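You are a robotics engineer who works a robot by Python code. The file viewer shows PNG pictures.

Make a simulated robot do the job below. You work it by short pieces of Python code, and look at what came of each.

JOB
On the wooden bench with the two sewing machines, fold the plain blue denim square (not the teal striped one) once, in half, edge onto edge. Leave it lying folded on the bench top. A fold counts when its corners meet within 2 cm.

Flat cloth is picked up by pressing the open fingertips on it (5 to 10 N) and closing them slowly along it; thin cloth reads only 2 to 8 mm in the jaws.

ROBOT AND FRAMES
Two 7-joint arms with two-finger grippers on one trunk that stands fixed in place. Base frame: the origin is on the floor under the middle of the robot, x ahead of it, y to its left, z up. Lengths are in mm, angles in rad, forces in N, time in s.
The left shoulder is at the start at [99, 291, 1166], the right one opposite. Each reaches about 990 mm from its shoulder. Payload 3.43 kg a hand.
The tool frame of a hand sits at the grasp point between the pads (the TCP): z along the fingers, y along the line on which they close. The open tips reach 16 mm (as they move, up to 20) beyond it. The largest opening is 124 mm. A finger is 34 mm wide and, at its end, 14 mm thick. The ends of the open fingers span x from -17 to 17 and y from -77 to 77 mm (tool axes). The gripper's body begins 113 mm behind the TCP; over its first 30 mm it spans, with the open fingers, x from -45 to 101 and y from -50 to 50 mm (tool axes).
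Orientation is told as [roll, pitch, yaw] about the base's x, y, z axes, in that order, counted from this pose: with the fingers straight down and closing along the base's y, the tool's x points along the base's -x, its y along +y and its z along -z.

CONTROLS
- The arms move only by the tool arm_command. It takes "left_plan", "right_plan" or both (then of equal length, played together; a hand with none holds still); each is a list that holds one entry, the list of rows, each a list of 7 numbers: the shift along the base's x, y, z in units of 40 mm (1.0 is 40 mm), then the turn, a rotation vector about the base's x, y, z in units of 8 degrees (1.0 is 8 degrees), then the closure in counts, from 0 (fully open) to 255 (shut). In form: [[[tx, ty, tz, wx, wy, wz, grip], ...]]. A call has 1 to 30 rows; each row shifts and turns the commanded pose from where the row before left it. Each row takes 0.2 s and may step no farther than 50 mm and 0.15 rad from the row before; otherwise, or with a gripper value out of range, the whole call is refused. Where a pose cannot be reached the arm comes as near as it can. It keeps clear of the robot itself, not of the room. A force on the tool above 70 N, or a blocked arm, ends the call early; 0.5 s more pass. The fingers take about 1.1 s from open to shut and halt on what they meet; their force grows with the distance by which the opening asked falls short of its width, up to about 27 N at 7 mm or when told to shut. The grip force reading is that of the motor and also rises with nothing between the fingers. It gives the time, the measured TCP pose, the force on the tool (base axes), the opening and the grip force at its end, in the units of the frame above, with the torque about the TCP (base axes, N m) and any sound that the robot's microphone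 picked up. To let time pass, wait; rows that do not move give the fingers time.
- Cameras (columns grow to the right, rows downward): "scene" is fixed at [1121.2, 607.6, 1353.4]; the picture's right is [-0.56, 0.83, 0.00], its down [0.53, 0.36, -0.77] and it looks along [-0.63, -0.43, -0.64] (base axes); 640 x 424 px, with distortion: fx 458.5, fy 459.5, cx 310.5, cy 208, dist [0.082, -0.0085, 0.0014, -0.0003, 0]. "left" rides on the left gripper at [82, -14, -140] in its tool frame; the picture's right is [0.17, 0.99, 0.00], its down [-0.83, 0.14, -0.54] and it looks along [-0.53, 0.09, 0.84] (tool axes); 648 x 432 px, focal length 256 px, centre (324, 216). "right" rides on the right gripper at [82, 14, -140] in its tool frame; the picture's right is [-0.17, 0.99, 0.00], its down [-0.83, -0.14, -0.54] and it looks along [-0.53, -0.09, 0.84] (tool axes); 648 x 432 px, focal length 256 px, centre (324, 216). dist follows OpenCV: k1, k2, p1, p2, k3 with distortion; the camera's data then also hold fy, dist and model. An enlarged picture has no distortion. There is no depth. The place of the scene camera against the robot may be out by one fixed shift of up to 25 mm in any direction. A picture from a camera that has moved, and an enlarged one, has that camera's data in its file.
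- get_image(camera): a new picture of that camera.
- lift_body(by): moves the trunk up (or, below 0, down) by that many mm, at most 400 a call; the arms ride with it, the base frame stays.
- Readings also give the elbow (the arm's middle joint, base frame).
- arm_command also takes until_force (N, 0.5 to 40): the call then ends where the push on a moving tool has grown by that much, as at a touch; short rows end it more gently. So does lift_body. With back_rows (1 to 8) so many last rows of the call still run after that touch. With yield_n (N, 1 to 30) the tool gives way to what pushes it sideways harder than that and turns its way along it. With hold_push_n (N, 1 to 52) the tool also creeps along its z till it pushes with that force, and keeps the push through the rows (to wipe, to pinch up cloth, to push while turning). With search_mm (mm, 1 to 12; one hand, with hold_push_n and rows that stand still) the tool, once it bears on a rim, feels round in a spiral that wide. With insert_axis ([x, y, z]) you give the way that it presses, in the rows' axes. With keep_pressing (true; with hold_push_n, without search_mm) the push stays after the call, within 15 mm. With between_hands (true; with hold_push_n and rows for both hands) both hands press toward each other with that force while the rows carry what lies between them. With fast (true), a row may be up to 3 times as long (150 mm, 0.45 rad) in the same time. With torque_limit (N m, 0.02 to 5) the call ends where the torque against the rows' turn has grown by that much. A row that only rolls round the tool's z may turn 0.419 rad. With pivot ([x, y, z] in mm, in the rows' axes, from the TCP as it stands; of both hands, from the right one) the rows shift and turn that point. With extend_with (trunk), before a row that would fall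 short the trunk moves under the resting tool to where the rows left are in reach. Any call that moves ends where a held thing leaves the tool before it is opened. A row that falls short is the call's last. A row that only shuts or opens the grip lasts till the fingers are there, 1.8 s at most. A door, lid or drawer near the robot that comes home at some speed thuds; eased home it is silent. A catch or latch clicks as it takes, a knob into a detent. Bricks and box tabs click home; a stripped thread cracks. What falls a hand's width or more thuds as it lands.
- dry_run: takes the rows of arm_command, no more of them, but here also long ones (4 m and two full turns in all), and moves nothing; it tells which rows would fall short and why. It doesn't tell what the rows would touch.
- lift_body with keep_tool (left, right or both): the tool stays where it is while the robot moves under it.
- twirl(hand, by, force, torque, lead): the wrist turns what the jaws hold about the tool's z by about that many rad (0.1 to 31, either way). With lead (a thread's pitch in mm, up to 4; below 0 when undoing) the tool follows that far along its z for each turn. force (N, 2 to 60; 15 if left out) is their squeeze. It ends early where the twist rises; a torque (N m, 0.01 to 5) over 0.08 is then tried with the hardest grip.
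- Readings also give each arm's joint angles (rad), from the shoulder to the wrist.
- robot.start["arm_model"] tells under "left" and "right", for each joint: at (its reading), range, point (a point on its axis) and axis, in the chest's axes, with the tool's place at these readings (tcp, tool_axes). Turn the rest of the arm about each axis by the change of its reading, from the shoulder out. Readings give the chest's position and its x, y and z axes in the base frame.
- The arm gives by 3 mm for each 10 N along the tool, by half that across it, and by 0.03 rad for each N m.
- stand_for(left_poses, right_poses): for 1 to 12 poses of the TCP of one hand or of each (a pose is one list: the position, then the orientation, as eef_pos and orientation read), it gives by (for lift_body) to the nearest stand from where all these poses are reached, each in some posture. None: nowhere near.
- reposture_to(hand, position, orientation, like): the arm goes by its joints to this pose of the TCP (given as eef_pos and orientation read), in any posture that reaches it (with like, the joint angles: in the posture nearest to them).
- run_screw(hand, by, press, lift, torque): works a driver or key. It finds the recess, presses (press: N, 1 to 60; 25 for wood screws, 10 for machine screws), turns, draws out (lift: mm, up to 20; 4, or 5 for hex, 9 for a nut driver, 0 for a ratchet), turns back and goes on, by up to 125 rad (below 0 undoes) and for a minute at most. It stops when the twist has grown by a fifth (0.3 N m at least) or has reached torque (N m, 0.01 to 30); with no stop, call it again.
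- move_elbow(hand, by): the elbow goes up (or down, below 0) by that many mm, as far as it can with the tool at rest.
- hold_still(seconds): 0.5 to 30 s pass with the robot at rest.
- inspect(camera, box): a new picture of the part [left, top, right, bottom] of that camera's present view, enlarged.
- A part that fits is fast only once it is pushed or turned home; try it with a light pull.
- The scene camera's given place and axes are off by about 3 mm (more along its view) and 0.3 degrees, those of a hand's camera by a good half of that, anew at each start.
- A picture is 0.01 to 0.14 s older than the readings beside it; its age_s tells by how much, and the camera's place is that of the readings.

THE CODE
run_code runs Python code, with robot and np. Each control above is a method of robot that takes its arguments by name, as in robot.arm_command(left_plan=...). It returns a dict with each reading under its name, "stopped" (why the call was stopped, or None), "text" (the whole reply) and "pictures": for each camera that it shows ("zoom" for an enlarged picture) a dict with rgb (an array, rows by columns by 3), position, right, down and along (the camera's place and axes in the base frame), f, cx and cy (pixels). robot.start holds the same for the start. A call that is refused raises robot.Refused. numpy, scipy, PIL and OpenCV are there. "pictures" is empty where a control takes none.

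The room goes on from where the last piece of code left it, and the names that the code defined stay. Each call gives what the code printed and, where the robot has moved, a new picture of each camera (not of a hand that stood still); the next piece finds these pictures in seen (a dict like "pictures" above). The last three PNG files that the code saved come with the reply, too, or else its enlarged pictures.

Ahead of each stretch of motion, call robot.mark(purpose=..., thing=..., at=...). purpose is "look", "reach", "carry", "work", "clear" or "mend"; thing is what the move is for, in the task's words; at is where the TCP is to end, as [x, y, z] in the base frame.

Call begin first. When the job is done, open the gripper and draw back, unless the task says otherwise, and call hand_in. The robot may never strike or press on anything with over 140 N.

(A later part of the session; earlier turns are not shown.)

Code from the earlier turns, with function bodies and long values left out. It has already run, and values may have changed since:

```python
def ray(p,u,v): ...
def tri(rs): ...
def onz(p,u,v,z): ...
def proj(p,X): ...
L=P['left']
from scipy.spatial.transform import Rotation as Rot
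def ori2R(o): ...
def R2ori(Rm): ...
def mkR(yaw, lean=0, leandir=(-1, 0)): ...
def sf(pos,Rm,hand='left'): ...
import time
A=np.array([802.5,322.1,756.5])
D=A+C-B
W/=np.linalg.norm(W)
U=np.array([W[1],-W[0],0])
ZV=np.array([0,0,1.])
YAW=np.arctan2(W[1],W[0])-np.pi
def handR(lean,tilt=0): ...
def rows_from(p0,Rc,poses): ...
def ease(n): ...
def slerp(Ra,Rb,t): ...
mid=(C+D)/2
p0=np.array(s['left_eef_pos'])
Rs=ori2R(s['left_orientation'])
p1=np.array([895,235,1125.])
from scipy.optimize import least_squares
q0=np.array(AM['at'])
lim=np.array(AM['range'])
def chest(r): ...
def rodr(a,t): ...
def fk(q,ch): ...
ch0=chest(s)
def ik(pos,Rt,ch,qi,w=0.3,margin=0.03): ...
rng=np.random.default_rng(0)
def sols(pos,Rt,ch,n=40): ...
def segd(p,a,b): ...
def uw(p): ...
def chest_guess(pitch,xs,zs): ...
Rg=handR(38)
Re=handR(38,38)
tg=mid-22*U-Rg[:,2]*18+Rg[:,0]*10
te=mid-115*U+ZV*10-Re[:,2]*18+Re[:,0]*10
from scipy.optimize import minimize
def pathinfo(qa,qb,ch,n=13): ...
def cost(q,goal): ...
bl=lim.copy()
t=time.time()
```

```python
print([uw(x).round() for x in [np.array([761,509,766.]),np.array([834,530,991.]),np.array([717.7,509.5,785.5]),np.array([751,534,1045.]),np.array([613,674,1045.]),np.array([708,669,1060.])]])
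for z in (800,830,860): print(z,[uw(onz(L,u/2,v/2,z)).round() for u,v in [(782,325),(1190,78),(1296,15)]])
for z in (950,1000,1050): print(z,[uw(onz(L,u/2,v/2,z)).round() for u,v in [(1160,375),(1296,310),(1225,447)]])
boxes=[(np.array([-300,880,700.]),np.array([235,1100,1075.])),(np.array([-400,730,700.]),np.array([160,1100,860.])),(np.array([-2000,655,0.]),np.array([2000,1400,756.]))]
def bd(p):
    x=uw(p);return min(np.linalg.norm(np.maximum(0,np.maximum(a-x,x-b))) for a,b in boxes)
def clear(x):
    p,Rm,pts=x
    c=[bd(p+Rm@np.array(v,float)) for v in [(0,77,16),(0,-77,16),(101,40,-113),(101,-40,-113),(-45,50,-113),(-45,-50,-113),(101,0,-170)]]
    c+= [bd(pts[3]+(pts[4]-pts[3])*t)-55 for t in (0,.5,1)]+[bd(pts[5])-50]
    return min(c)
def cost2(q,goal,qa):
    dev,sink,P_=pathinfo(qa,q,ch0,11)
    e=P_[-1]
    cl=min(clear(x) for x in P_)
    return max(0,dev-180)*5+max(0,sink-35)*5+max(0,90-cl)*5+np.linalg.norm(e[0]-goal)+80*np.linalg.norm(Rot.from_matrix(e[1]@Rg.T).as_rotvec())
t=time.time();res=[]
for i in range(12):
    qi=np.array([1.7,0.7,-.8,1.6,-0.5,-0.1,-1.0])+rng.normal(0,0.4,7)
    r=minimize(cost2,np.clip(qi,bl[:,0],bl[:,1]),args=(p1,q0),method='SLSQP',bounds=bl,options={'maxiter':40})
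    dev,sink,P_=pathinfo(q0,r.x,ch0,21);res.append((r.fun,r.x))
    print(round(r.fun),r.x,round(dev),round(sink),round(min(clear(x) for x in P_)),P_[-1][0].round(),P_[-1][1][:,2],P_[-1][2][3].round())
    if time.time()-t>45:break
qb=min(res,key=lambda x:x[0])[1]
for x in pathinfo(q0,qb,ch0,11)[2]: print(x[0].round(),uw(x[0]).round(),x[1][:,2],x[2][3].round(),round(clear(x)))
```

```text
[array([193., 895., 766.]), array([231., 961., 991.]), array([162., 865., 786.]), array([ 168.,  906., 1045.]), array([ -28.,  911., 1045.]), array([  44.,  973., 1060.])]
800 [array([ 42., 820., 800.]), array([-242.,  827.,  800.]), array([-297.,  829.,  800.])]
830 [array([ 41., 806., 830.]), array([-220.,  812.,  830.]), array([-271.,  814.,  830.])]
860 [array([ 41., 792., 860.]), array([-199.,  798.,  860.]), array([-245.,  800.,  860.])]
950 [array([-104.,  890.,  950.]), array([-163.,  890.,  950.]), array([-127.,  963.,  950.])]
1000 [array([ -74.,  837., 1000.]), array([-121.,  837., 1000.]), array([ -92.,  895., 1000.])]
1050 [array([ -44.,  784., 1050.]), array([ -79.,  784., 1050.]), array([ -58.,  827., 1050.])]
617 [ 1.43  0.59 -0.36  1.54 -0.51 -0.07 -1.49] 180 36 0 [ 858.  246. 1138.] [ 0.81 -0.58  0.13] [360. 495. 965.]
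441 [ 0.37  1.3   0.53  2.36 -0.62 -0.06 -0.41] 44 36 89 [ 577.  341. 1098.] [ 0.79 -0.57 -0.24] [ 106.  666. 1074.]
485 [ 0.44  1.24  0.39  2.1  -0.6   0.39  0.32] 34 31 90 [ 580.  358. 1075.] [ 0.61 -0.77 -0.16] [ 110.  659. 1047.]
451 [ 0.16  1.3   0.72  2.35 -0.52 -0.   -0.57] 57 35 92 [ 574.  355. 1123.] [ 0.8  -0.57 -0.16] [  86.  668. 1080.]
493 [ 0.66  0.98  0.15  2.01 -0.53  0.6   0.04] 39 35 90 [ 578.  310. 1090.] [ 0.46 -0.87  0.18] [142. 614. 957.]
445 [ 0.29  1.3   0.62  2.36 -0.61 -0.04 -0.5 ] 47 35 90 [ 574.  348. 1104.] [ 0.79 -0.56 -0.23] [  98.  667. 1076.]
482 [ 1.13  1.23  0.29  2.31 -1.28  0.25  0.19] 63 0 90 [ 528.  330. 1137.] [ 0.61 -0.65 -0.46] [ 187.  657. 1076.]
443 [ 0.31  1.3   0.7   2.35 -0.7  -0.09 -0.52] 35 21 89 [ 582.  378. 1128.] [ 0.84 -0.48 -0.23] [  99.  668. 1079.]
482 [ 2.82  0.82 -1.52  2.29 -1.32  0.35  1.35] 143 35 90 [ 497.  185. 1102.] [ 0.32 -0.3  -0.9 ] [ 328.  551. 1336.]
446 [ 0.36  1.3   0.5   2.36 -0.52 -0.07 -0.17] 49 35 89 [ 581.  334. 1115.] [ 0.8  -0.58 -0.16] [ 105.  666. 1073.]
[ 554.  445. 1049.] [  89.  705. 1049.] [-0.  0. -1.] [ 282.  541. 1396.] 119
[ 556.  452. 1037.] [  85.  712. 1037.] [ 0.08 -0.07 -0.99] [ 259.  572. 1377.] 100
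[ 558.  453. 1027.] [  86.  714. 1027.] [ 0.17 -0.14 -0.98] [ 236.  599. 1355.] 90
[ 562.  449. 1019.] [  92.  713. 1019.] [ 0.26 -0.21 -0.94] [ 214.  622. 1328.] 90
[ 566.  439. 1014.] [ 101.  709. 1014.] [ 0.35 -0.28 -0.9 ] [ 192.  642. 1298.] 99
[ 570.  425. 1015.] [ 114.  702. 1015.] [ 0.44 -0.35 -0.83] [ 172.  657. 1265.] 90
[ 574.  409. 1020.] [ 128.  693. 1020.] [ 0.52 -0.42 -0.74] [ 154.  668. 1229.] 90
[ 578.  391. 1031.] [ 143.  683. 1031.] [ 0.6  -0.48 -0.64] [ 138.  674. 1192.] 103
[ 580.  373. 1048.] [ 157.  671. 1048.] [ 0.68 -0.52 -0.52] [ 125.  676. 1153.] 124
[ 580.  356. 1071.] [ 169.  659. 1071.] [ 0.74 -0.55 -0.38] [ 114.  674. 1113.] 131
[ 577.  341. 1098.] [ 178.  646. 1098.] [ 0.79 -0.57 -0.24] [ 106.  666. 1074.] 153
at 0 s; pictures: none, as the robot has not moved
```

```python
boxes[1]=(np.array([-400,780,700.]),np.array([70,1100,860.]))
boxes.append((np.array([-300,835,700.]),np.array([0,1100,1075.])))
hov=tg-Rg[:,2]*70+ZV*10
print('hover',hov)
def cost3(q,goal,qa):
    dev,sink,P_=pathinfo(qa,q,ch0,11)
    e=P_[-1]
    cl=min(clear(x) for x in P_)
    return max(0,dev-110)*5+max(0,sink-30)*5+max(0,95-cl)*5+np.linalg.norm(e[0]-goal)+150*np.linalg.norm(Rot.from_matrix(e[1]@Rg.T).as_rotvec())
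bl[1,1]=1.05
t=time.time();res=[]
for i in range(10):
    qi=np.array([0.9,0.9,0,2.0,-0.6,0.1,-0.3])+rng.normal(0,0.3,7)
    r=minimize(cost3,np.clip(qi,bl[:,0],bl[:,1]),args=(hov,q0),method='SLSQP',bounds=bl,options={'maxiter':50})
    dev,sink,P_=pathinfo(q0,r.x,ch0,21);res.append((r.fun,r.x))
    print(round(r.fun),r.x,round(dev),round(sink),round(min(clear(x) for x in P_)),P_[-1][0].round(),P_[-1][1][:,2],P_[-1][2][3].round())
    if time.time()-t>45:break
qb=min(res,key=lambda x:x[0])[1]
for x in pathinfo(q0,qb,ch0,6)[2]: print(x[0].round(),uw(x[0]).round(),x[1][:,2],x[2][3].round(),round(clear(x)))
pb,Rb,_=fk(qb,ch0);qq=qb.copy()
for t in np.linspace(0,1,7)[1:]:
    ch=chest_guess(35+5*t,100+35*t,1165-295*t);qq,e=ik(pb,Rb,ch,qq,w=2);x=fk(qq,ch);print('low',qq,round(e,1),uw(x[2][3]).round(),round(clear(x)))
for t in np.linspace(0,1,9)[1:]:
    qq,e=ik(pb+(hov-pb)*t,slerp(Rb,Rg,t),ch,qq,w=2);x=fk(qq,ch);print('fw',qq,round(e,1),uw(x[2][3]).round(),round(clear(x)))
```

```text
hover [915.88 254.4  842.  ]
1014 [ 1.34  0.74  0.48  1.49 -0.93 -0.44 -1.59] 109 0 31 [ 771.  667. 1215.] [1.   0.01 0.06] [305. 560. 979.]
872 [ 0.65  0.19 -0.15  2.03  0.51 -0.63 -2.85] 110 0 0 [699. 399. 890.] [ 0.95  0.29 -0.13] [147. 361. 788.]
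947 [ 0.62  1.05 -0.09  1.95 -0.41 -0.12 -0.79] 110 2 0 [673. 400. 896.] [ 0.85 -0.43 -0.3 ] [134. 623. 971.]
871 [ 0.64  0.21 -0.17  2.05  0.52 -0.67 -2.85] 111 0 0 [694. 393. 889.] [ 0.95  0.28 -0.15] [144. 367. 789.]
953 [ 0.66  0.86  0.2   1.91 -0.78 -0.16 -1.16] 110 2 0 [679. 434. 921.] [ 0.86 -0.41 -0.31] [144. 588. 922.]
882 [ 0.63  0.49 -0.16  2.04  0.32 -0.8  -2.46] 111 0 0 [694. 436. 868.] [ 0.94  0.22 -0.26] [137. 469. 824.]
723 [-0.23  1.05  0.87  2.36 -0.79  0.08 -0.25] 32 10 80 [474. 398. 923.] [ 0.68 -0.54 -0.5 ] [ -12.  637. 1036.]
873 [ 0.64  0.31 -0.2   2.07  0.48 -0.7  -2.73] 110 0 0 [694. 391. 891.] [ 0.96  0.23 -0.15] [142. 404. 798.]
769 [ 0.34  1.05  1.16  2.36 -1.31  0.18 -0.62] 11 0 81 [ 493.  461. 1108.] [ 0.82 -0.43 -0.37] [  68.  640. 1002.]
877 [ 0.64  0.4  -0.22  2.06  0.5  -0.76 -2.62] 111 0 0 [692. 411. 883.] [ 0.95  0.25 -0.2 ] [144. 433. 809.]
[ 554.  445. 1049.] [  89.  705. 1049.] [-0.  0. -1.] [ 282.  541. 1396.] 82
[538. 443. 988.] [ 78. 692. 988.] [ 0.07 -0.2  -0.98] [ 248.  609. 1326.] 95
[520. 429. 944.] [ 76. 669. 944.] [ 0.17 -0.38 -0.91] [ 199.  655. 1249.] 82
[504. 411. 919.] [ 76. 645. 919.] [ 0.32 -0.51 -0.8 ] [ 135.  676. 1170.] 82
[489. 399. 914.] [ 74. 626. 914.] [ 0.49 -0.57 -0.65] [  63.  670. 1097.] 94
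[474. 398. 923.] [ 63. 616. 923.] [ 0.68 -0.54 -0.5 ] [ -12.  637. 1036.] 105
low [-0.21  1.07  1.06  2.42 -0.89  0.14 -0.1 ] 0.0 [-448.  460.  997.] 105
low [-0.18  1.11  1.23  2.45 -0.98  0.21  0.05] 0.0 [-441.  476.  960.] 105
low [-0.13  1.17  1.39  2.47 -1.07  0.31  0.19] 0.0 [-432.  497.  926.] 105
low [-0.07  1.24  1.52  2.45 -1.15  0.4   0.31] 0.0 [-419.  520.  897.] 105
low [-0.    1.32  1.64  2.41 -1.22  0.49  0.4 ] 0.0 [-404.  544.  872.] 105
low [ 0.06  1.42  1.73  2.34 -1.3   0.56  0.47] 0.0 [-387.  567.  853.] 76
fw [-0.01  1.63  1.66  2.28 -1.31  0.4   0.46] 0.0 [-347.  601.  914.] 88
fw [-0.06  1.85  1.59  2.18 -1.35  0.27  0.44] 0.0 [-290.  628.  969.] 80
fw [-0.11  2.06  1.52  2.04 -1.39  0.16  0.41] 0.0 [-220.  642. 1015.] 77
fw [-0.15  2.28  1.44  1.85 -1.42  0.09  0.35] 0.0 [-144.  643. 1050.] 74
fw [-0.17  2.51  1.33  1.61 -1.44  0.06  0.26] 0.0 [ -63.  627. 1076.] 73
fw [-0.28  2.54  1.39  1.52 -1.44 -0.08  0.14] 48.1 [ -38.  637. 1051.] 54
fw [-0.41  2.54  1.49  1.47 -1.44 -0.25  0.  ] 103.3 [ -23.  650. 1017.] 38
fw [-0.53  2.54  1.59  1.43 -1.42 -0.43 -0.15] 158.8 [-13. 660. 984.] 26
at 0 s; pictures: none, as the robot has not moved
```

```python
def cost4(q,goal,qa):
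    dev,sink,P_=pathinfo(qa,q,ch0,11)
    e=P_[-1]
    cl=min(clear(x) for x in P_[1:])
    return max(0,dev-160)*5+max(0,sink-25)*5+max(0,80-cl)*8+np.linalg.norm(e[0]-goal)+120*np.linalg.norm(Rot.from_matrix(e[1]@Rg.T).as_rotvec())
bl[1,1]=1.0;bl[0,0]=1.5
t=time.time();res=[]
for i in range(12):
    qi=np.array([2.1,0.8,-0.8,2.1,-1.0,0.3,0.3])+rng.normal(0,0.35,7)
    r=minimize(cost4,np.clip(qi,bl[:,0],bl[:,1]),args=(np.array([900,250,1080.]),q0),method='SLSQP',bounds=bl,options={'maxiter':60})
    dev,sink,P_=pathinfo(q0,r.x,ch0,21);res.append((r.fun,r.x))
    print(round(r.fun),r.x,round(dev),round(sink),round(min(clear(x) for x in P_)),P_[-1][0].round(),P_[-1][1][:,2],P_[-1][2][3].round())
    if time.time()-t>45:break
qb=min(res,key=lambda x:x[0])[1]
def simrest(qb):
    for x in pathinfo(q0,qb,ch0,9)[2]: print(x[0].round(),uw(x[0]).round(),x[1][:,2],x[2][3].round(),round(clear(x)))
    pb,Rb,_=fk(qb,ch0);qq=qb.copy()
    for t in np.linspace(0,1,5)[1:]:
        ch=chest_guess(35+5*t,100+35*t,1165-295*t);qq,e=ik(pb,Rb,ch,qq,w=2);x=fk(qq,ch);print('low',qq,round(e,1),uw(x[2][3]).round(),round(clear(x)))
    for t in np.linspace(0,1,9)[1:]:
        qq,e=ik(pb+(hov-pb)*t,slerp(Rb,Rg,t),ch,qq,w=2);x=fk(qq,ch);print('fw',qq,round(e,1),uw(x[2][3]).round(),round(clear(x)))
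simrest(qb)
```

```text
919 [ 1.5   0.84 -0.47  1.71 -0.64 -0.15 -1.09] 160 25 0 [ 810.  286. 1132.] [ 0.82 -0.57 -0.08] [ 326.  568. 1019.]
792 [ 2.82  0.1  -1.47  2.36 -1.32  1.18  2.09] 106 28 73 [ 220.  160. 1061.] [-0.36  0.48 -0.8 ] [ 408.  297. 1397.]
770 [ 1.5   1.    0.1   2.36 -1.32  0.55  1.11] 73 0 67 [ 447.  211. 1187.] [ 0.25 -0.89 -0.38] [ 280.  617. 1061.]
735 [ 2.28  0.95 -1.32  1.46  1.3   1.86 -2.83] 154 0 70 [ 471.  280. 1295.] [-0.45 -0.84 -0.31] [ 347.  586. 1198.]
769 [ 1.5   1.    0.05  2.36 -1.32  0.56  0.97] 75 0 66 [ 443.  204. 1170.] [ 0.21 -0.89 -0.41] [ 281.  616. 1060.]
758 [ 2.82  0.19 -1.89  2.36 -1.32  0.34  1.45] 151 26 51 [415. 172. 947.] [ 0.13  0.26 -0.95] [ 414.  334. 1385.]
820 [ 2.03  0.96 -1.12  1.7   1.32  1.86 -1.39] 128 0 77 [ 403.  268. 1255.] [-0.63 -0.73 -0.24] [ 345.  589. 1143.]
790 [ 2.82  0.09 -1.46  2.36 -1.32  1.17  2.08] 107 28 72 [ 220.  158. 1060.] [-0.35  0.48 -0.8 ] [ 408.  294. 1398.]
832 [ 1.66  0.99 -0.6   1.93 -0.91  1.54  2.17] 71 0 78 [ 372.  236. 1217.] [-0.71 -0.7   0.07] [ 309.  604. 1077.]
[ 554.  445. 1049.] [  89.  705. 1049.] [-0.  0. -1.] [ 282.  541. 1396.] 82
[ 576.  464. 1107.] [  91.  734. 1107.] [ 0.24 -0.34 -0.91] [ 198.  594. 1384.] 72
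[ 581.  478. 1172.] [  85.  748. 1172.] [ 0.42 -0.62 -0.66] [ 134.  635. 1338.] 105
[ 568.  484. 1230.] [  71.  743. 1230.] [ 0.46 -0.83 -0.32] [ 104.  662. 1272.] 119
[ 542.  477. 1272.] [  58.  719. 1272.] [ 0.34 -0.94 -0.02] [ 112.  675. 1204.] 142
[ 513.  451. 1295.] [  55.  681. 1295.] [ 0.09 -0.98  0.15] [ 154.  673. 1151.] 92
[ 490.  406. 1302.] [  70.  632. 1302.] [-0.18 -0.97  0.14] [ 219.  657. 1130.] 77
[ 475.  346. 1300.] [ 100.  579. 1300.] [-0.39 -0.92 -0.03] [ 289.  627. 1146.] 105
[ 471.  280. 1295.] [ 144.  529. 1295.] [-0.45 -0.84 -0.31] [ 347.  586. 1198.] 155
low [ 2.37  0.9  -1.18  1.39  1.09  1.87 -2.84] 0.0 [-136.  666. 1148.] 129
low [ 2.49  0.81 -1.05  1.27  0.9   1.9  -2.84] 0.0 [-104.  666. 1107.] 117
low [ 2.64  0.7  -0.97  1.08  0.73  1.97 -2.84] 0.0 [ -68.  656. 1079.] 118
low [ 2.84  0.63 -1.03  0.88  0.52  1.98 -2.97] 9.2 [ -55.  635. 1060.] 122
fw [ 2.81  0.68 -1.22  1.03  0.75  1.98 -2.97] 63.9 [ -67.  646. 1044.] 105
fw [ 2.92  0.7  -1.59  1.1   1.07  1.98 -2.97] 109.3 [ -79.  638. 1060.] 111
fw [ 2.94  0.62 -1.89  1.07  1.41  1.98 -2.97] 142.4 [ -53.  631. 1067.] 112
fw [ 2.94  0.48 -2.1   0.95  1.44  1.98 -2.97] 179.9 [  -3.  612. 1077.] 104
fw [ 2.94  0.23 -2.41  0.73  1.44  1.98 -2.97] 220.8 [  73.  568. 1086.] 136
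fw [ 2.94  0.11 -2.54  0.66  1.44  1.98 -2.97] 259.7 [ 108.  540. 1088.] 174
fw [ 2.85  0.05 -2.54  0.55  1.44  1.98 -2.97] 324.3 [ 137.  537. 1059.] 146
fw [ 2.73 -0.   -2.54  0.4   1.44  1.98 -2.97] 399.4 [ 164.  538. 1017.] 109
at 0 s; pictures: none, as the robot has not moved
```

```python
def clear2(x):
    p,Rm,pts=x
    c=[bd(p+Rm@np.array(v,float)) for v in [(0,30,18),(0,-30,18),(101,40,-113),(101,-40,-113),(-45,50,-113),(-45,-50,-113),(101,0,-170)]]
    c+= [bd(pts[3]+(pts[4]-pts[3])*t)-55 for t in (0,.5,1)]+[bd(pts[5])-50]
    return min(c)
def plen(P_): return sum(np.linalg.norm(a[0]-b[0]) for a,b in zip(P_[:-1],P_[1:]))
goal=np.array([900,245,1135.])
def cost5(q,qa):
    dev,sink,P_=pathinfo(qa,q,ch0,9)
    e=P_[-1]
    cl=min(clear2(x) for x in P_[1:])
    return max(0,dev-170)*5+max(0,sink-30)*5+max(0,80-cl)*8+plen(P_)+1.3*np.linalg.norm(e[0]-goal)+100*np.linalg.norm(Rot.from_matrix(e[1]@Rg.T).as_rotvec())
bl[1,1]=1.0;bl[0,0]=1.4
t=time.time()
for pa,fr in [((600,400,1150),0.0),((600,400,1150),0.4),((640,370,1170),0.5),((560,380,1170),0.5),((660,400,1200),0.7)]:
    pa=np.array(pa,float);Ra=slerp(Rs,mkR(YAW,70,(-0.75,0.65)),fr)
    qq=q0.copy()
    for tt in np.linspace(0,1,5)[1:]:
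        qq,e=ik(p0+(pa-p0)*tt,slerp(Rs,Ra,tt),ch0,qq,w=2)
    rr=robot.dry_run(left_plan=[rows_from(p0,Rs,[(p0+(pa-p0)*tt,slerp(Rs,Ra,tt),100) for tt in ease(18)])])
    print(pa,fr,qq,round(e,1),rr['text'][:120])
    best=None
    for i in range(3):
        qi=np.array([1.7,0.7,-.5,1.6,-0.6,0.0,-1.0])+rng.normal(0,0.2,7)
        r=minimize(cost5,np.clip(qi,bl[:,0],bl[:,1]),args=(qq,),method='SLSQP',bounds=bl,options={'maxiter':40})
        if best is None or r.fun<best.fun: best=r
    dev,sink,P_=pathinfo(qq,best.x,ch0,21)
    print('   ',round(best.fun),best.x,round(dev),round(sink),round(min(clear2(x) for x in P_)),round(plen(P_)),P_[-1][0].round(),P_[-1][1][:,2],P_[-1][2][3].round())
print(time.time()-t)
```

```text
[ 600.  400. 1150.] 0.0 [ 0.05  2.54  0.74  1.52 -1.44  0.77  2.22] 22.7 left hand would fall short: row 14, 16, 18 (row 14: joint 2, 5 at its end (1 is at the shoulder); short by 7.0 mm and 0.
    1218 [ 1.68  1.   -0.54  1.5  -0.25  1.84 -2.85] 123 0 78 329 [ 463.  367. 1292.] [-0.64 -0.74  0.21] [ 308.  606. 1082.]
[ 600.  400. 1150.] 0.4 [ 0.29  2.28  0.72  2.06 -1.13  0.21  1.81] 0.0 every row is in reach
    639 [ 1.4   1.   -1.17  2.23  1.03 -0.69 -2.32] 78 0 84 207 [ 695.  341. 1135.] [0.95 0.01 0.3 ] [ 274.  599. 1010.]
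[ 640.  370. 1170.] 0.5 [ 0.25  2.29  0.74  2.04 -1.01  0.12  1.63] 0.0 every row is in reach
    650 [ 1.4   1.   -1.22  2.29  1.16 -0.65 -2.5 ] 76 0 114 187 [ 672.  339. 1144.] [0.94 0.02 0.34] [ 274.  599. 1009.]
[ 560.  380. 1170.] 0.5 [ 0.42  2.14  0.78  2.26 -1.15  0.15  1.7 ] 0.0 every row is in reach
    622 [ 1.4   1.   -1.02  2.18  0.67 -0.7  -2.03] 70 0 121 233 [ 721.  310. 1146.] [ 0.96 -0.11  0.25] [ 276.  600. 1015.]
[ 660.  400. 1200.] 0.7 [ 0.32  2.02  0.69  2.02 -0.81  0.07  0.98] 0.0 every row is in reach
    618 [ 1.4   1.   -1.16  2.27  1.1  -0.67 -2.47] 50 0 126 161 [ 681.  346. 1159.] [0.94 0.03 0.35] [ 274.  599. 1011.]
47.09236288070679
at 0 s; pictures: scene
```

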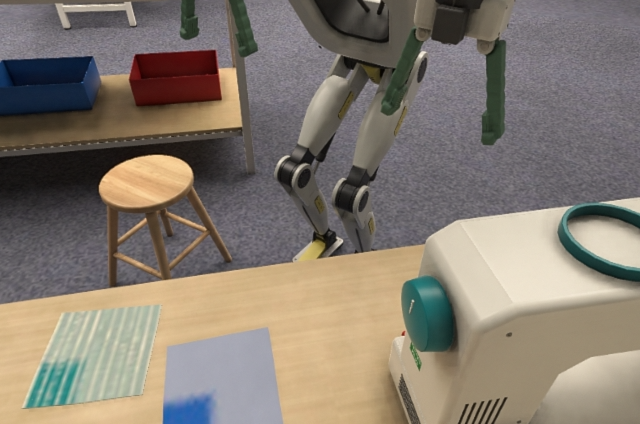

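```python
def bez(pa,pb,pc,t): return (1-t)**2*pa+2*t*(1-t)*pb+t*t*pc
t=time.time()
goal=np.array([880,240,1130.])
for pa in [(600,380,1150),(560,400,1100),(620,420,1180),(520,380,1150),(650,350,1100)]:
  for ln,ld,yw in [(85,(-0.8,0.6),-1.2),(70,(-0.6,0.8),-1.2),(90,(-1,0.2),-2.0)]:
    pa=np.array(pa,float);Ra=mkR(yw,ln,ld)
    poses=[(p0+(pa-p0)*tt,slerp(Rs,Ra,tt),100) for tt in np.linspace(0,1,15)[1:]]+[(pa+(goal-pa)*tt,slerp(Ra,Rg,tt),100) for tt in np.linspace(0,1,17)[1:]]
    rr=robot.dry_run(left_plan=[rows_from(p0,Rs,poses)])
    print(pa,ln,ld,rr['text'][:170])
  if time.time()-t>45:break
print(time.time()-t)
```

```text
[ 600.  380. 1150.] 85 (-0.8, 0.6) left hand would fall short: row 29, 30 (row 29: the arm would meet the robot's body; short by 17.0 mm and 0.122 rad; another posture of the arm reaches the last pose; wit
[ 600.  380. 1150.] 70 (-0.6, 0.8) left hand would fall short: row 24, 25, 26, 27, 28, 29, 30 (row 24: joint 2, 5 at its end (1 is at the shoulder); short by 22.0 mm and 0.122 rad; another posture of the a
[ 600.  380. 1150.] 90 (-1, 0.2) left hand would fall short: row 9, 10, 11, 12, 13, 14, 15, 25, 26, 27, 28, 29, 30 (row 9: joint 2, 4 at its end (1 is at the shoulder); short by 4.0 mm and 0.087 rad; ano
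[ 560.  400. 1100.] 85 (-0.8, 0.6) left hand would fall short: row 29, 30 (row 29: the arm would meet the robot's body; short by 14.0 mm and 0.087 rad; another posture of the arm reaches the last pose; wit
[ 560.  400. 1100.] 70 (-0.6, 0.8) left hand would fall short: row 28, 29, 30 (row 28: the arm would meet the robot's body; short by 7.0 mm and 0.035 rad; another posture of the arm reaches the last pose; 
[ 560.  400. 1100.] 90 (-1, 0.2) left hand would fall short: row 8, 9, 10, 11, 12, 13, 14, 15, 16, 17, 25, 26, 27, 28, 29, 30 (row 8: joint 2, 4 at its end (1 is at the shoulder); short by 4.0 mm and 0.1
[ 620.  420. 1180.] 85 (-0.8, 0.6) left hand would fall short: row 29, 30 (row 29: the arm would meet the robot's body; short by 18.0 mm and 0.122 rad; another posture of the arm reaches the last pose; wit
[ 620.  420. 1180.] 70 (-0.6, 0.8) left hand would fall short: row 23, 24, 25, 26, 27, 28, 29, 30 (row 23: joint 2 at its end (1 is at the shoulder); short by 6.0 mm and 0.035 rad; another posture of the a
[ 620.  420. 1180.] 90 (-1, 0.2) left hand would fall short: row 29, 30 (row 29: the arm would meet the robot's body; short by 6.0 mm and 0.035 rad; another posture of the arm reaches the last pose; with
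[ 520.  380. 1150.] 85 (-0.8, 0.6) left hand would fall short: row 29, 30 (row 29: the arm would meet the robot's body; short by 15.0 mm and 0.087 rad; another posture of the arm reaches the last pose; wit
[ 520.  380. 1150.] 70 (-0.6, 0.8) left hand would fall short: row 28, 29, 30 (row 28: the arm would meet the robot's body; short by 6.0 mm and 0.035 rad; another posture of the arm reaches the last pose; 
[ 520.  380. 1150.] 90 (-1, 0.2) left hand would fall short: row 7, 8, 9, 10, 11, 12, 13, 14, 15, 16, 17, 18, 25, 26, 27, 28, 29, 30 (row 7: joint 2, 4 at its end (1 is at the shoulder); short by 4.0 mm 
[ 650.  350. 1100.] 85 (-0.8, 0.6) left hand would fall short: row 25, 26, 27, 28, 29, 30 (row 25: joint 2 at its end (1 is at the shoulder); short by 16.0 mm and 0.14 rad; another posture of the arm reach
[ 650.  350. 1100.] 70 (-0.6, 0.8) left hand would fall short: row 23, 24, 25, 26, 27, 28, 29, 30 (row 23: joint 2 at its end (1 is at the shoulder); short by 11.0 mm and 0.087 rad; another posture of the 
[ 650.  350. 1100.] 90 (-1, 0.2) left hand would fall short: row 25, 26, 27, 28, 29, 30 (row 25: joint 2, 5 at its end (1 is at the shoulder); short by 16.0 mm and 0.087 rad; another posture of the arm r
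4.359431982040405
at 0 s; pictures: scene
```

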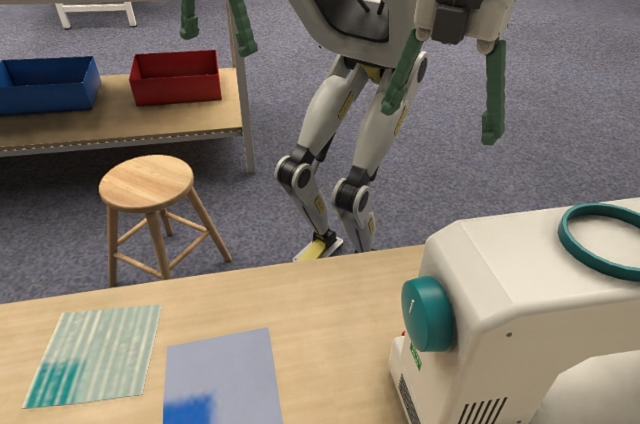

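```python
goal=np.array([850,285,1135.]);Rgoal=handR(42)
def path2(pa,Ra,goal,Rgoal,n=30,g1=200):
    # smooth curve through the via pose at its middle
    pc=2*pa-0.5*(p0+goal)
    va=Rot.from_matrix(Ra@slerp(Rs,Rgoal,0.5).T).as_rotvec()
    ts=np.linspace(0,1,400);PP=[bez(p0,pc,goal,t) for t in ts]
    RR=Rot.from_rotvec(np.outer(4*ts*(1-ts),va))*Rot.from_rotvec(np.outer(ts,Rot.from_matrix(Rgoal@Rs.T).as_rotvec()))*Rot.from_matrix(Rs)
    dl=np.r_[0,np.linalg.norm(np.diff(PP,axis=0),axis=1)];dr=np.r_[0,(RR[1:]*RR[:-1].inv()).magnitude()]
    sarc=np.cumsum(np.hypot(dl/45,dr/0.14));sarc/=sarc[-1]
    tt=np.arange(1,n+1)/n;tt=0.75*tt+0.25*(0.5-0.5*np.cos(np.pi*tt))
    idx=np.clip(np.searchsorted(sarc,tt-1e-9),0,399)
    return [(PP[i],RR[i].as_matrix(),round(g1*(k+1)/n)) for k,i in enumerate(idx)],dl.sum(),dr.sum()
t=time.time();ok=[];n=0
while time.time()-t<45:
    pa=np.array([rng.uniform(560,720),rng.uniform(320,440),rng.uniform(1080,1200)])
    a=rng.uniform(0.1,1.0);ln=rng.uniform(55,95);yw=rng.uniform(-1.9,-0.6)
    Ra=mkR(yw,ln,(-np.cos(a),np.sin(a)))
    poses,dl,dr=path2(pa,Ra,goal,Rgoal);n+=1
    if dr>3.8: continue
    rr=robot.dry_run(left_plan=[rows_from(p0,Rs,poses)])
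    if 'every row' in rr['text']: ok.append((dl+150*dr,dl,dr,pa,a,ln,yw))
print(n,len(ok))
for o in sorted(ok,key=lambda o:o[0])[:15]: print(round(o[1]),round(o[2],2),o[3].round(),np.round(o[4:],2))
```

```text
429 0
at 0 s; pictures: scene
```

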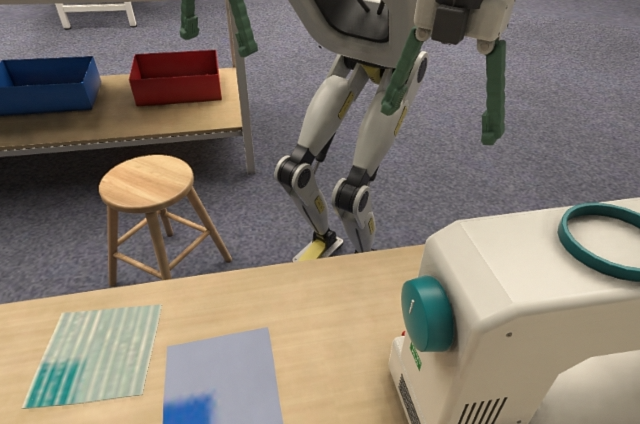

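```python
import re
def short(txt):
    m=re.search(r'row ([\d, ]+) \((row \d+: [^;]*);',txt)
    return 'OK' if 'every row' in txt else (m.group(2)+' ['+m.group(1)+']' if m else txt)
for goal_,ln_ in [((850,285,1135),42),((850,330,1135),42),((900,300,1135),55),((880,280,1050),42),((800,330,1135),55),((880,300,1135),70)]:
  goal_=np.array(goal_,float)
  for pa,ln,ld,yw in [((560,400,1100),85,(-0.8,0.6),-1.2),((620,420,1180),90,(-1,0.2),-2.0)]:
    pa=np.array(pa,float);Ra=mkR(yw,ln,ld)
    poses=[(p0+(pa-p0)*tt,slerp(Rs,Ra,tt),100) for tt in np.linspace(0,1,15)[1:]]+[(pa+(goal_-pa)*tt,slerp(Ra,handR(ln_),tt),100) for tt in np.linspace(0,1,17)[1:]]
    rr=robot.dry_run(left_plan=[rows_from(p0,Rs,poses)])
    print(goal_,ln_,pa,short(rr['text']))
print(rr.keys())
```

```text
[ 850.  285. 1135.] 42 [ 560.  400. 1100.] row 30: the arm would meet the robot's body [30]
[ 850.  285. 1135.] 42 [ 620.  420. 1180.] row 26: joint 2, 5 at its end (1 is at the shoulder) [26, 27, 28, 29, 30]
[ 850.  330. 1135.] 42 [ 560.  400. 1100.] OK
[ 850.  330. 1135.] 42 [ 620.  420. 1180.] row 27: joint 2, 5 at its end (1 is at the shoulder) [27, 28, 29, 30]
[ 900.  300. 1135.] 55 [ 560.  400. 1100.] row 30: the arm would meet the robot's body [30]
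[ 900.  300. 1135.] 55 [ 620.  420. 1180.] row 30: the arm would meet the robot's body [30]
[ 880.  280. 1050.] 42 [ 560.  400. 1100.] row 30: the arm would meet the robot's body [30]
[ 880.  280. 1050.] 42 [ 620.  420. 1180.] row 30: the arm would meet the robot's body [30]
[ 800.  330. 1135.] 55 [ 560.  400. 1100.] OK
[ 800.  330. 1135.] 55 [ 620.  420. 1180.] row 27: joint 2, 5 at its end (1 is at the shoulder) [27, 28, 29, 30]
[ 880.  300. 1135.] 70 [ 560.  400. 1100.] OK
[ 880.  300. 1135.] 70 [ 620.  420. 1180.] OK
dict_keys(['stopped', 'text', 'every row is in reach', 'pictures'])
at 0 s; pictures: scene
```

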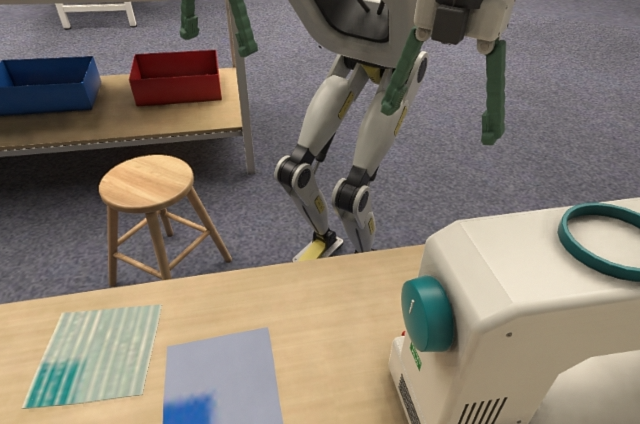

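```python
pa=np.array([560,400,1100.]);Ra=mkR(-1.2,85,(-0.8,0.6))
pre=[(p0+(pa-p0)*tt,slerp(Rs,Ra,tt),100) for tt in (0.5,1)]
sh=np.array([-35,0,295.])
def tcp_from_tip(tip,Rm,xo=10): return tip-Rm[:,2]*18+Rm[:,0]*xo
for ln in (30,33,36,40,45):
  for woff in (0,10,20):
    Rg_=handR(ln);Re_=handR(ln,35)
    tg_=tcp_from_tip(mid-22*U+woff*W,Rg_)+sh;te_=tcp_from_tip(mid-115*U+woff*W+10*ZV,Re_)+sh
    via=np.array([820,330,1120.])
    poses=pre+[(via,handR(60),100),(tg_+ZV*40,Rg_,100),(tg_,Rg_,100)]+[(tg_+(te_-tg_)*t+ZV*55*np.sin(np.pi*t),slerp(Rg_,Re_,t),100) for t in (.25,.5,.75,1)]
    rr=robot.dry_run(left_plan=[rows_from(p0,Rs,poses)])
    print(ln,woff,tg_,rr['text'][:130])
```

```text
30 0 [ 912.84  287.43 1072.09] left hand would fall short: row 4, 5, 6 (row 4: the arm would meet the robot's body; short by 51.0 mm and 0.262 rad; another postu
30 10 [ 919.79  294.61 1072.09] left hand would fall short: row 4, 5, 6 (row 4: the arm would meet the robot's body; short by 55.0 mm and 0.262 rad; another postu
30 20 [ 926.75  301.8  1072.09] left hand would fall short: row 4, 5, 6, 7 (row 4: the arm would meet the robot's body; short by 59.0 mm and 0.279 rad; another po
33 0 [ 912.09  286.65 1072.04] left hand would fall short: row 4, 5, 6 (row 4: the arm would meet the robot's body; short by 51.0 mm and 0.244 rad; another postu
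33 10 [ 919.05  293.84 1072.04] left hand would fall short: row 4, 5, 6 (row 4: the arm would meet the robot's body; short by 52.0 mm and 0.244 rad; another postu
33 20 [ 926.    301.03 1072.04] left hand would fall short: row 4, 5, 6 (row 4: the arm would meet the robot's body; short by 55.0 mm and 0.244 rad; another postu
36 0 [ 911.35  285.88 1071.94] left hand would fall short: row 4, 5, 6 (row 4: the arm would meet the robot's body; short by 48.0 mm and 0.192 rad; another postu
36 10 [ 918.3   293.07 1071.94] left hand would fall short: row 4, 5, 6 (row 4: the arm would meet the robot's body; short by 51.0 mm and 0.209 rad; another postu
36 20 [ 925.25  300.25 1071.94] left hand would fall short: row 4, 5, 6 (row 4: the arm would meet the robot's body; short by 55.0 mm and 0.209 rad; another postu
40 0 [ 910.36  284.86 1071.72] left hand would fall short: row 4, 5, 6 (row 4: the arm would meet the robot's body; short by 45.0 mm and 0.157 rad; another postu
40 10 [ 917.31  292.05 1071.72] left hand would fall short: row 4, 5, 6 (row 4: the arm would meet the robot's body; short by 48.0 mm and 0.175 rad; another postu
40 20 [ 924.27  299.23 1071.72] left hand would fall short: row 4, 5, 6 (row 4: the arm would meet the robot's body; short by 52.0 mm and 0.175 rad; another postu
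45 0 [ 909.14  283.6  1071.3 ] left hand would fall short: row 4, 5, 6 (row 4: the arm would meet the robot's body; short by 42.0 mm and 0.105 rad; another postu
45 10 [ 916.1   290.79 1071.3 ] left hand would fall short: row 4, 5, 6 (row 4: the arm would meet the robot's body; short by 45.0 mm and 0.105 rad; another postu
45 20 [ 923.05  297.98 1071.3 ] left hand would fall short: row 4, 5 (row 4: the arm would meet the robot's body; short by 48.0 mm and 0.122 rad; another posture
at 0 s; pictures: scene
```

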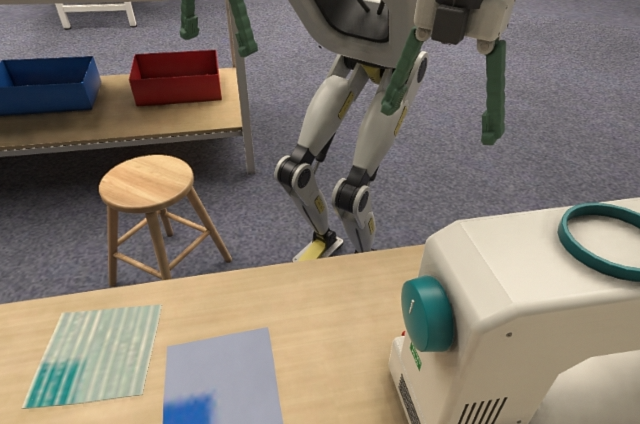

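```python
Rh=mkR(0,90,(-1,0))
for z in (1166,1066,966,866):
    print(z,[(x,sf((x,291,z),Rh)) for x in range(1060,1170,10)])
# model: largest reach of a level hand from the present shoulder
for x in range(1060,1120,10):
    print(x,round(min(ik(np.array([x,291,1166.]),Rh,ch0,np.array([2.2,0.05,q3,0.2,0,0,q7]),w=0.001,margin=0.0)[1] for q3 in (-1.5,0) for q7 in (-1.5,0,1.5)),1))
```

```text
code20:3: UserWarning: Gimbal lock detected. Setting third angle to zero since it is not possible to uniquely determine all angles.
  print(z,[(x,sf((x,291,z),Rh)) for x in range(1060,1170,10)])
1166 [(1060, -100.0), (1070, -200.0), (1080, None), (1090, None), (1100, None), (1110, None), (1120, None), (1130, None), (1140, None), (1150, None), (1160, None)]
1066 [(1060, -200.0), (1070, -200.0), (1080, -200.0), (1090, -200.0), (1100, None), (1110, None), (1120, None), (1130, None), (1140, None), (1150, None), (1160, None)]
966 [(1060, -300.0), (1070, -300.0), (1080, -300.0), (1090, -300.0), (1100, -300.0), (1110, -300.0), (1120, -300.0), (1130, None), (1140, None), (1150, None), (1160, None)]
866 [(1060, -300.0), (1070, -300.0), (1080, -300.0), (1090, -300.0), (1100, -300.0), (1110, -300.0), (1120, -300.0), (1130, None), (1140, None), (1150, None), (1160, None)]
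1060 0.0
1070 0.0
1080 0.0
1090 2.4
1100 12.4
1110 22.4
at 0 s; pictures: scene
```

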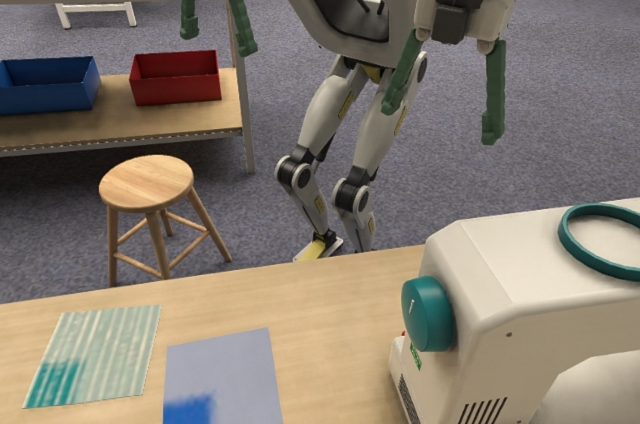

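```python
import warnings;warnings.filterwarnings('ignore')
midDA=(A+D)/2
for dx in (-55,-70):
  sh=np.array([dx,0,295.])
  for ln in (28,33,38,45):
    Rg_=handR(ln);Re_=handR(ln,35)
    tg_=tcp_from_tip(mid-22*U,Rg_)+sh;te_=tcp_from_tip(mid-115*U+10*ZV,Re_)+sh
    via=np.array([800,330,1100.])
    poses=pre+[(via,handR(60),100),(tg_+ZV*40,Rg_,100),(tg_,Rg_,100)]+[(tg_+(te_-tg_)*t+ZV*55*np.sin(np.pi*t),slerp(Rg_,Re_,t),100) for t in (.25,.5,.75,1)]
    rr=robot.dry_run(left_plan=[rows_from(p0,Rs,poses)])
    print('CD',dx,ln,rr['text'][:130])
  for ln in (0,8,15):
    Rg_=mkR(YAW+np.pi/2,ln,-U[:2]);Re_=Rot.from_rotvec(np.cross(ZV,-W)*np.radians(20)).as_matrix()@Rg_
    tg_=midDA+22*W-Rg_[:,2]*18+sh;te_=midDA+115*W+10*ZV-Re_[:,2]*18+sh
    poses=pre+[(via,mkR(YAW+np.pi/2,45,(-1,0)),100),(tg_+ZV*40,Rg_,100),(tg_,Rg_,100)]+[(tg_+(te_-tg_)*t+ZV*55*np.sin(np.pi*t),slerp(Rg_,Re_,t),100) for t in (.25,.5,.75,1)]
    rr=robot.dry_run(left_plan=[rows_from(p0,Rs,poses)])
    print('DA',dx,ln,rr['text'][:130])
```

```text
CD -55 28 left hand would fall short: row 4, 5, 6 (row 4: the arm would meet the robot's body; short by 41.0 mm and 0.227 rad; another postu
CD -55 33 left hand would fall short: row 4, 5, 6 (row 4: the arm would meet the robot's body; short by 38.0 mm and 0.175 rad; another postu
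CD -55 38 left hand would fall short: row 4, 5, 6 (row 4: the arm would meet the robot's body; short by 33.0 mm and 0.122 rad; another postu
CD -55 45 left hand would fall short: row 4, 5 (row 4: the arm would meet the robot's body; short by 27.0 mm and 0.07 rad; another posture o
DA -55 0 left hand would fall short: row 4, 5, 6, 7, 8, 9 (row 4: joint 3 at its end (1 is at the shoulder); short by 15.0 mm and 0.244 rad
DA -55 8 left hand would fall short: row 4, 5, 6, 7, 8, 9 (row 4: joint 3 at its end (1 is at the shoulder); short by 9.0 mm and 0.122 rad;
DA -55 15 left hand would fall short: row 6, 7, 8 (row 6: joint 3 at its end (1 is at the shoulder); short by 24.0 mm and 0.052 rad; another
CD -70 28 left hand would fall short: row 4, 5, 6 (row 4: the arm would meet the robot's body; short by 32.0 mm and 0.209 rad; another postu
CD -70 33 left hand would fall short: row 4, 5, 6 (row 4: the arm would meet the robot's body; short by 28.0 mm and 0.157 rad; another postu
CD -70 38 left hand would fall short: row 4, 5 (row 4: the arm would meet the robot's body; short by 24.0 mm and 0.105 rad; another posture 
CD -70 45 left hand would fall short: row 4, 5 (row 4: the arm would meet the robot's body; short by 18.0 mm and 0.052 rad; another posture 
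DA -70 0 left hand would fall short: row 4, 5, 6, 7, 8, 9 (row 4: joint 5 at its end (1 is at the shoulder); short by 13.0 mm and 0.244 rad
DA -70 8 left hand would fall short: row 4, 5, 6, 7, 8, 9 (row 4: joint 3 at its end (1 is at the shoulder); short by 6.0 mm and 0.087 rad;
DA -70 15 every row is in reach
at 0 s; pictures: scene
```

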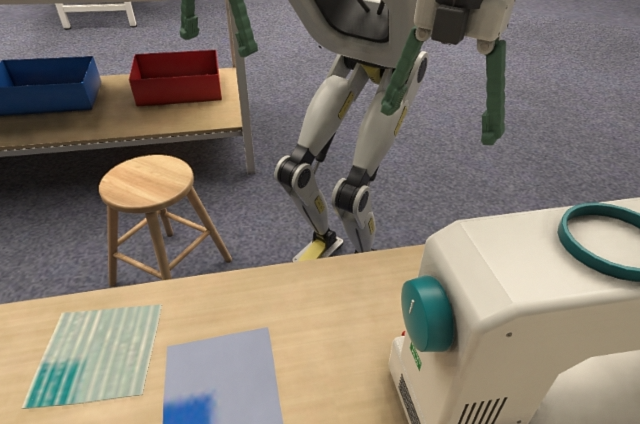

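```python
def swivel_scan(pos,Rt,ch,qi):
    out=[]
    for q3 in np.arange(-2.5,0.6,0.25):
        def f(x):
            q=np.r_[x[:2],q3,x[2:]];p,Rm,_=fk(q,ch)
            return np.r_[p-pos,300*Rot.from_matrix(Rm@Rt.T).as_rotvec()]
        lo=np.delete(lim[:,0],2);hi=np.delete(lim[:,1],2);best=None
        for q7 in (-2,-0.5,1):
            x0=np.array([2.4,0.1,0.9,-0.5,-0.7,q7])
            r=least_squares(f,x0,bounds=(lo,hi),max_nfev=50)
            if best is None or r.cost<best.cost: best=r
            if r.cost<0.01: break
        q=np.r_[best.x[:2],q3,best.x[2:]]
        if best.cost<0.5:
            x=fk(q,ch);print('   ',q,'elbow',uw(x[2][3]).round(),'fore',round(min(bd(x[2][3]+(x[2][4]-x[2][3])*t) for t in np.linspace(0,1,9))))
ch=chest_guess(48,165,880)
for ln in (32,40):
    Rg_=handR(ln);Re_=handR(ln,30)
    print('pinch',ln);swivel_scan(tcp_from_tip(mid-22*U,Rg_),Rg_,ch,None)
    print('end',ln);swivel_scan(tcp_from_tip(mid-115*U+10*ZV,Re_),Re_,ch,None)
Rg_=mkR(YAW+np.pi/2,5,-U[:2]);print('DA');swivel_scan(midDA+22*W-Rg_[:,2]*18,Rg_,ch,None)
```

```text
pinch 32
    [ 2.52 -0.   -0.5   0.23 -1.04 -1.47 -1.24] elbow [201. 576. 949.] fore 208
end 32
    [ 2.95  0.68 -2.    1.54 -1.08 -0.2   0.22] elbow [ -35.  675. 1032.] fore 155
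    [ 2.81  0.71 -1.75  1.52 -1.21 -0.3   0.14] elbow [-35. 689. 996.] fore 143
    [ 2.66  0.72 -1.5   1.49 -1.34 -0.4   0.07] elbow [-29. 698. 960.] fore 130
    [ 2.52  0.7  -1.25  1.46 -1.46 -0.52  0.01] elbow [-18. 702. 925.] fore 102
    [ 1.81 -0.01  0.25  1.62 -0.56 -1.86 -1.92] elbow [155. 560. 689.] fore 36
    [ 1.91 -0.12  0.5   1.53 -1.13 -1.94 -1.57] elbow [190. 546. 722.] fore 48
pinch 40
    [ 2.71 -0.19 -2.5   0.29 -1.33  0.35 -0.26] elbow [243. 511. 965.] fore 243
    [ 2.64 -0.13 -1.25  0.03 -1.31 -0.83 -0.82] elbow [234. 522. 976.] fore 250
    [ 2.58 -0.04 -1.    0.21 -1.33 -1.1  -0.82] elbow [215. 554. 963.] fore 229
    [ 2.5   0.01 -0.75  0.33 -1.3  -1.35 -0.88] elbow [203. 575. 940.] fore 201
    [ 2.39  0.03 -0.5   0.5  -1.21 -1.6  -1.03] elbow [196. 589. 901.] fore 160
    [ 2.48 -0.29  0.    0.13  1.32 -0.96  2.85] elbow [255. 500. 937.] fore 205
end 40
    [ 2.94  0.64 -2.    1.61 -1.14 -0.38  0.33] elbow [ -21.  673. 1032.] fore 162
    [ 2.79  0.68 -1.75  1.59 -1.27 -0.48  0.26] elbow [-22. 688. 993.] fore 147
    [ 2.64  0.69 -1.5   1.56 -1.39 -0.58  0.19] elbow [-17. 697. 954.] fore 126
    [ 1.73  0.12  0.    1.7  -0.36 -1.78 -1.89] elbow [112. 579. 666.] fore 26
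    [ 1.8  -0.01  0.25  1.63 -1.02 -1.84 -1.48] elbow [153. 560. 686.] fore 35
DA
    [ 2.53 -0.07 -0.25  0.13  1.06 -1.93 -1.75] elbow [211. 562. 956.] fore 214
at 0 s; pictures: none, as the robot has not moved
```

```python
goal=np.array([815,325,1150.]);Rgoal=mkR(-1.75,55,(-0.95,-0.3))
t=time.time();ok=[];n=0
while time.time()-t<40:
    pa=np.array([rng.uniform(560,700),rng.uniform(340,440),rng.uniform(1070,1170)])
    a=rng.uniform(0.2,0.9);ln=rng.uniform(60,95);yw=rng.uniform(-1.5,-0.6)
    Ra=mkR(yw,ln,(-np.cos(a),np.sin(a)))
    poses,dl,dr=path2(pa,Ra,goal,Rgoal);n+=1
    if dr>3.5: continue
    rr=robot.dry_run(left_plan=[rows_from(p0,Rs,poses)])
    if 'every row' in rr['text']: ok.append((dl+150*dr,dl,dr,pa,a,ln,yw))
print(n,len(ok))
for o in sorted(ok,key=lambda o:o[0])[:20]: print(round(o[1]),round(o[2],2),o[3].round(),np.round(o[4:],2))
```

```text
153 102
309 2.7 [ 656.  416. 1096.] [ 0.31 60.18 -1.17]
306 2.77 [ 669.  385. 1092.] [ 0.36 60.84 -1.04]
316 2.76 [ 631.  377. 1102.] [ 0.22 67.21 -1.25]
321 2.8 [ 656.  352. 1112.] [ 0.28 66.56 -1.29]
314 2.91 [ 693.  374. 1137.] [ 0.45 63.96 -1.48]
315 2.96 [ 682.  348. 1106.] [ 0.38 61.   -0.6 ]
309 3.0 [ 626.  395. 1074.] [ 0.34 73.29 -1.37]
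327 2.9 [ 616.  421. 1117.] [ 0.48 63.06 -1.22]
321 2.95 [ 677.  353. 1134.] [ 0.4  63.03 -0.75]
350 2.76 [ 627.  354. 1144.] [ 0.25 65.49 -1.18]
315 3.0 [ 653.  432. 1081.] [ 0.26 76.35 -1.28]
351 2.76 [ 570.  439. 1070.] [ 0.22 63.08 -0.87]
314 3.01 [ 683.  398. 1129.] [ 0.3  70.89 -0.85]
315 3.01 [ 599.  412. 1075.] [ 0.31 75.01 -1.36]
349 2.79 [ 606.  349. 1105.] [ 0.4  60.6  -1.39]
330 2.92 [ 687.  405. 1153.] [ 0.25 65.34 -0.68]
343 2.84 [ 597.  373. 1113.] [ 0.35 61.82 -0.86]
319 3.02 [ 683.  427. 1082.] [ 0.38 72.41 -1.45]
311 3.07 [ 690.  377. 1131.] [ 0.24 80.3  -1.39]
313 3.07 [ 663.  365. 1080.] [ 0.32 73.33 -0.91]
at 0 s; pictures: scene
```

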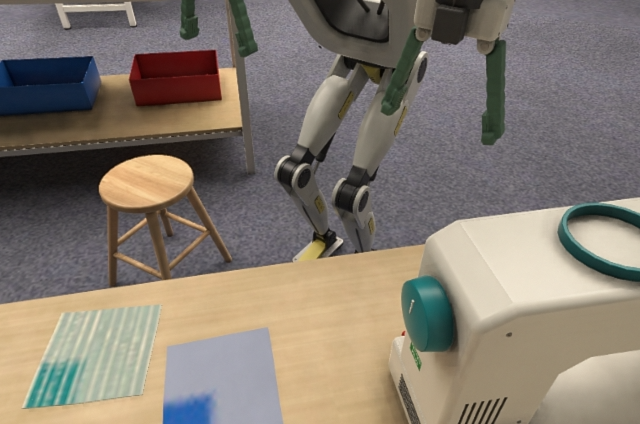

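```python
good=[]
for o in sorted(ok,key=lambda o:o[0]):
    pa,a,ln,yw=o[3:];Ra=mkR(yw,ln,(-np.cos(a),np.sin(a)))
    poses,dl,dr=path2(pa,Ra,goal,Rgoal,n=28)
    rr=robot.dry_run(left_plan=[rows_from(p0,Rs,poses+[(np.array([930,335,1150.]),mkR(-1.75,60,(-0.95,-0.3)),200)])])
    if 'every row' in rr['text']: good.append(o);print(round(o[1]),round(o[2],2),o[3].round(),np.round(o[4:],2))
print(len(good),len(ok))
```

```text
315 3.01 [ 599.  412. 1075.] [ 0.31 75.01 -1.36]
312 3.18 [ 626.  386. 1088.] [ 0.45 75.88 -1.16]
311 3.2 [ 611.  416. 1088.] [ 0.24 79.14 -0.79]
317 3.18 [ 614.  388. 1092.] [ 0.25 78.1  -0.78]
339 3.06 [ 576.  427. 1073.] [ 0.29 71.61 -0.77]
335 3.1 [ 582.  416. 1091.] [ 0.27 79.02 -1.14]
332 3.21 [ 595.  382. 1083.] [ 0.37 79.9  -1.16]
344 3.14 [ 616.  420. 1140.] [ 0.31 78.46 -1.07]
308 3.39 [ 642.  419. 1086.] [ 0.24 93.34 -1.48]
311 3.39 [ 622.  429. 1080.] [ 0.64 78.23 -1.36]
343 3.2 [ 574.  424. 1086.] [ 0.25 79.87 -0.83]
321 3.38 [ 641.  404. 1127.] [ 0.56 80.98 -1.4 ]
329 3.34 [ 592.  392. 1078.] [ 0.3  85.48 -0.96]
323 3.38 [ 648.  436. 1111.] [ 0.34 83.43 -0.83]
378 3.04 [ 584.  398. 1154.] [ 0.31 75.13 -1.16]
380 3.02 [ 583.  392. 1155.] [ 0.24 78.   -1.26]
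321 3.43 [ 603.  437. 1078.] [ 0.81 72.78 -1.46]
339 3.34 [ 579.  405. 1094.] [ 0.4  85.55 -1.49]
321 3.49 [ 610.  386. 1096.] [ 0.29 85.12 -0.62]
324 3.47 [ 617.  370. 1091.] [ 0.55 82.36 -0.98]
326 3.46 [ 682.  439. 1103.] [ 0.46 88.35 -1.46]
327 3.47 [ 646.  410. 1137.] [ 0.4  82.43 -0.69]
324 3.5 [ 591.  414. 1085.] [ 0.55 79.87 -0.75]
335 3.47 [ 593.  385. 1098.] [ 0.34 92.95 -1.44]
377 3.44 [ 589.  406. 1157.] [ 0.27 87.01 -0.78]
381 3.42 [ 586.  351. 1139.] [ 0.41 88.35 -1.46]
391 3.49 [ 563.  349. 1109.] [ 0.59 78.5  -0.76]
27 102
at 0 s; pictures: scene
```

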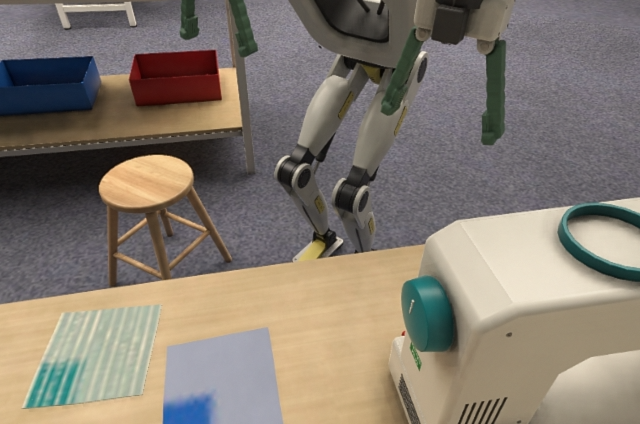

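```python
pa=np.array([605,400,1095.]);Ra=mkR(-1.1,80,(-np.cos(.3),np.sin(.3)))
poses,dl,dr=path2(pa,Ra,goal,Rgoal,n=30,g1=198)
rows=rows_from(p0,Rs,poses);ra=np.array(rows)
mx=np.linalg.norm(ra[:,3:6],axis=1).max()*np.radians(8)
cl=min(min(bd(p+Rm@np.array(v,float)) for v in [(0,77-50*k/30,18),(0,-77+50*k/30,18),(101,40,-113),(101,-40,-113),(-45,50,-113),(-45,-50,-113),(101,0,-170)]) for k,(p,Rm,g) in enumerate(poses))
print(dl,dr,mx,cl)
p28=path2(pa,Ra,goal,Rgoal,n=29)[0]
t1=robot.dry_run(left_plan=[rows_from(p0,Rs,p28+[(np.array([930,335,1150.]),mkR(-1.75,60,(-0.95,-0.3)),200)])])['text'];t2=robot.dry_run(left_plan=[rows])['text'];print(t1,t2)
def show(r):
    print('stopped',r['stopped'],'t',r['time_s'])
    for k in ['left_eef_pos','left_orientation','left_ft_force','left_torque','left_finger_gap','left_grip_force','left_joint angles','left_elbow','trunk travel left (down, up)','chest position']: print(' ',k,r.get(k))
if 'every row' in t1 and 'every row' in t2 and mx<0.15 and cl>60:
    robot.mark(purpose='reach',thing='blue denim square',at=goal.tolist())
    r=robot.arm_command(left_plan=[rows]);print(r['text'])
```

```text
318.64599782502484 3.1570904528693564 0.1261741098018232 82.9427921541585
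every row is in reach every row is in reach
time_s: 6.6
left_eef_pos: [817.0, 325.1, 1149.3]
left_orientation: [0.899, 0.389, -1.563]
left_ft_force: [0.1, 0.2, 0.4]
left_torque: [-0.03, 0.01, 0.03]
left_finger_gap: 28.1
left_grip_force: 0.0
left_joint angles: [2.538, 0.581, -1.531, 1.508, -1.459, -0.609, 0.644]
left_elbow: [413.9, 474.2, 1284.5]
right_eef_pos: [511.6, 1.6, 1049.8]
right_orientation: [0.002, -0.002, -0.001]
right_ft_force: [0.3, -0.4, 0.4]
right_torque: [0.01, 0.02, 0.0]
right_finger_gap: 124.0
right_grip_force: 0.0
right_joint angles: [2.962, 0.0, -1.963, 1.674, -1.089, 0.737, -3.012]
right_elbow: [382.0, -263.5, 1422.8]
left joints allow a turn about the tool's z of: [3.84, -2.269]
trunk travel left (down, up): [-317.0, 274.0]
chest position: [82.2, 0.2, 1176.7]
chest axes: [[0.82, -0.0001, -0.5724], [0.0, 1.0, -0.0001], [0.5724, 0.0001, 0.82]]
at 7 s; pictures: scene, left
```

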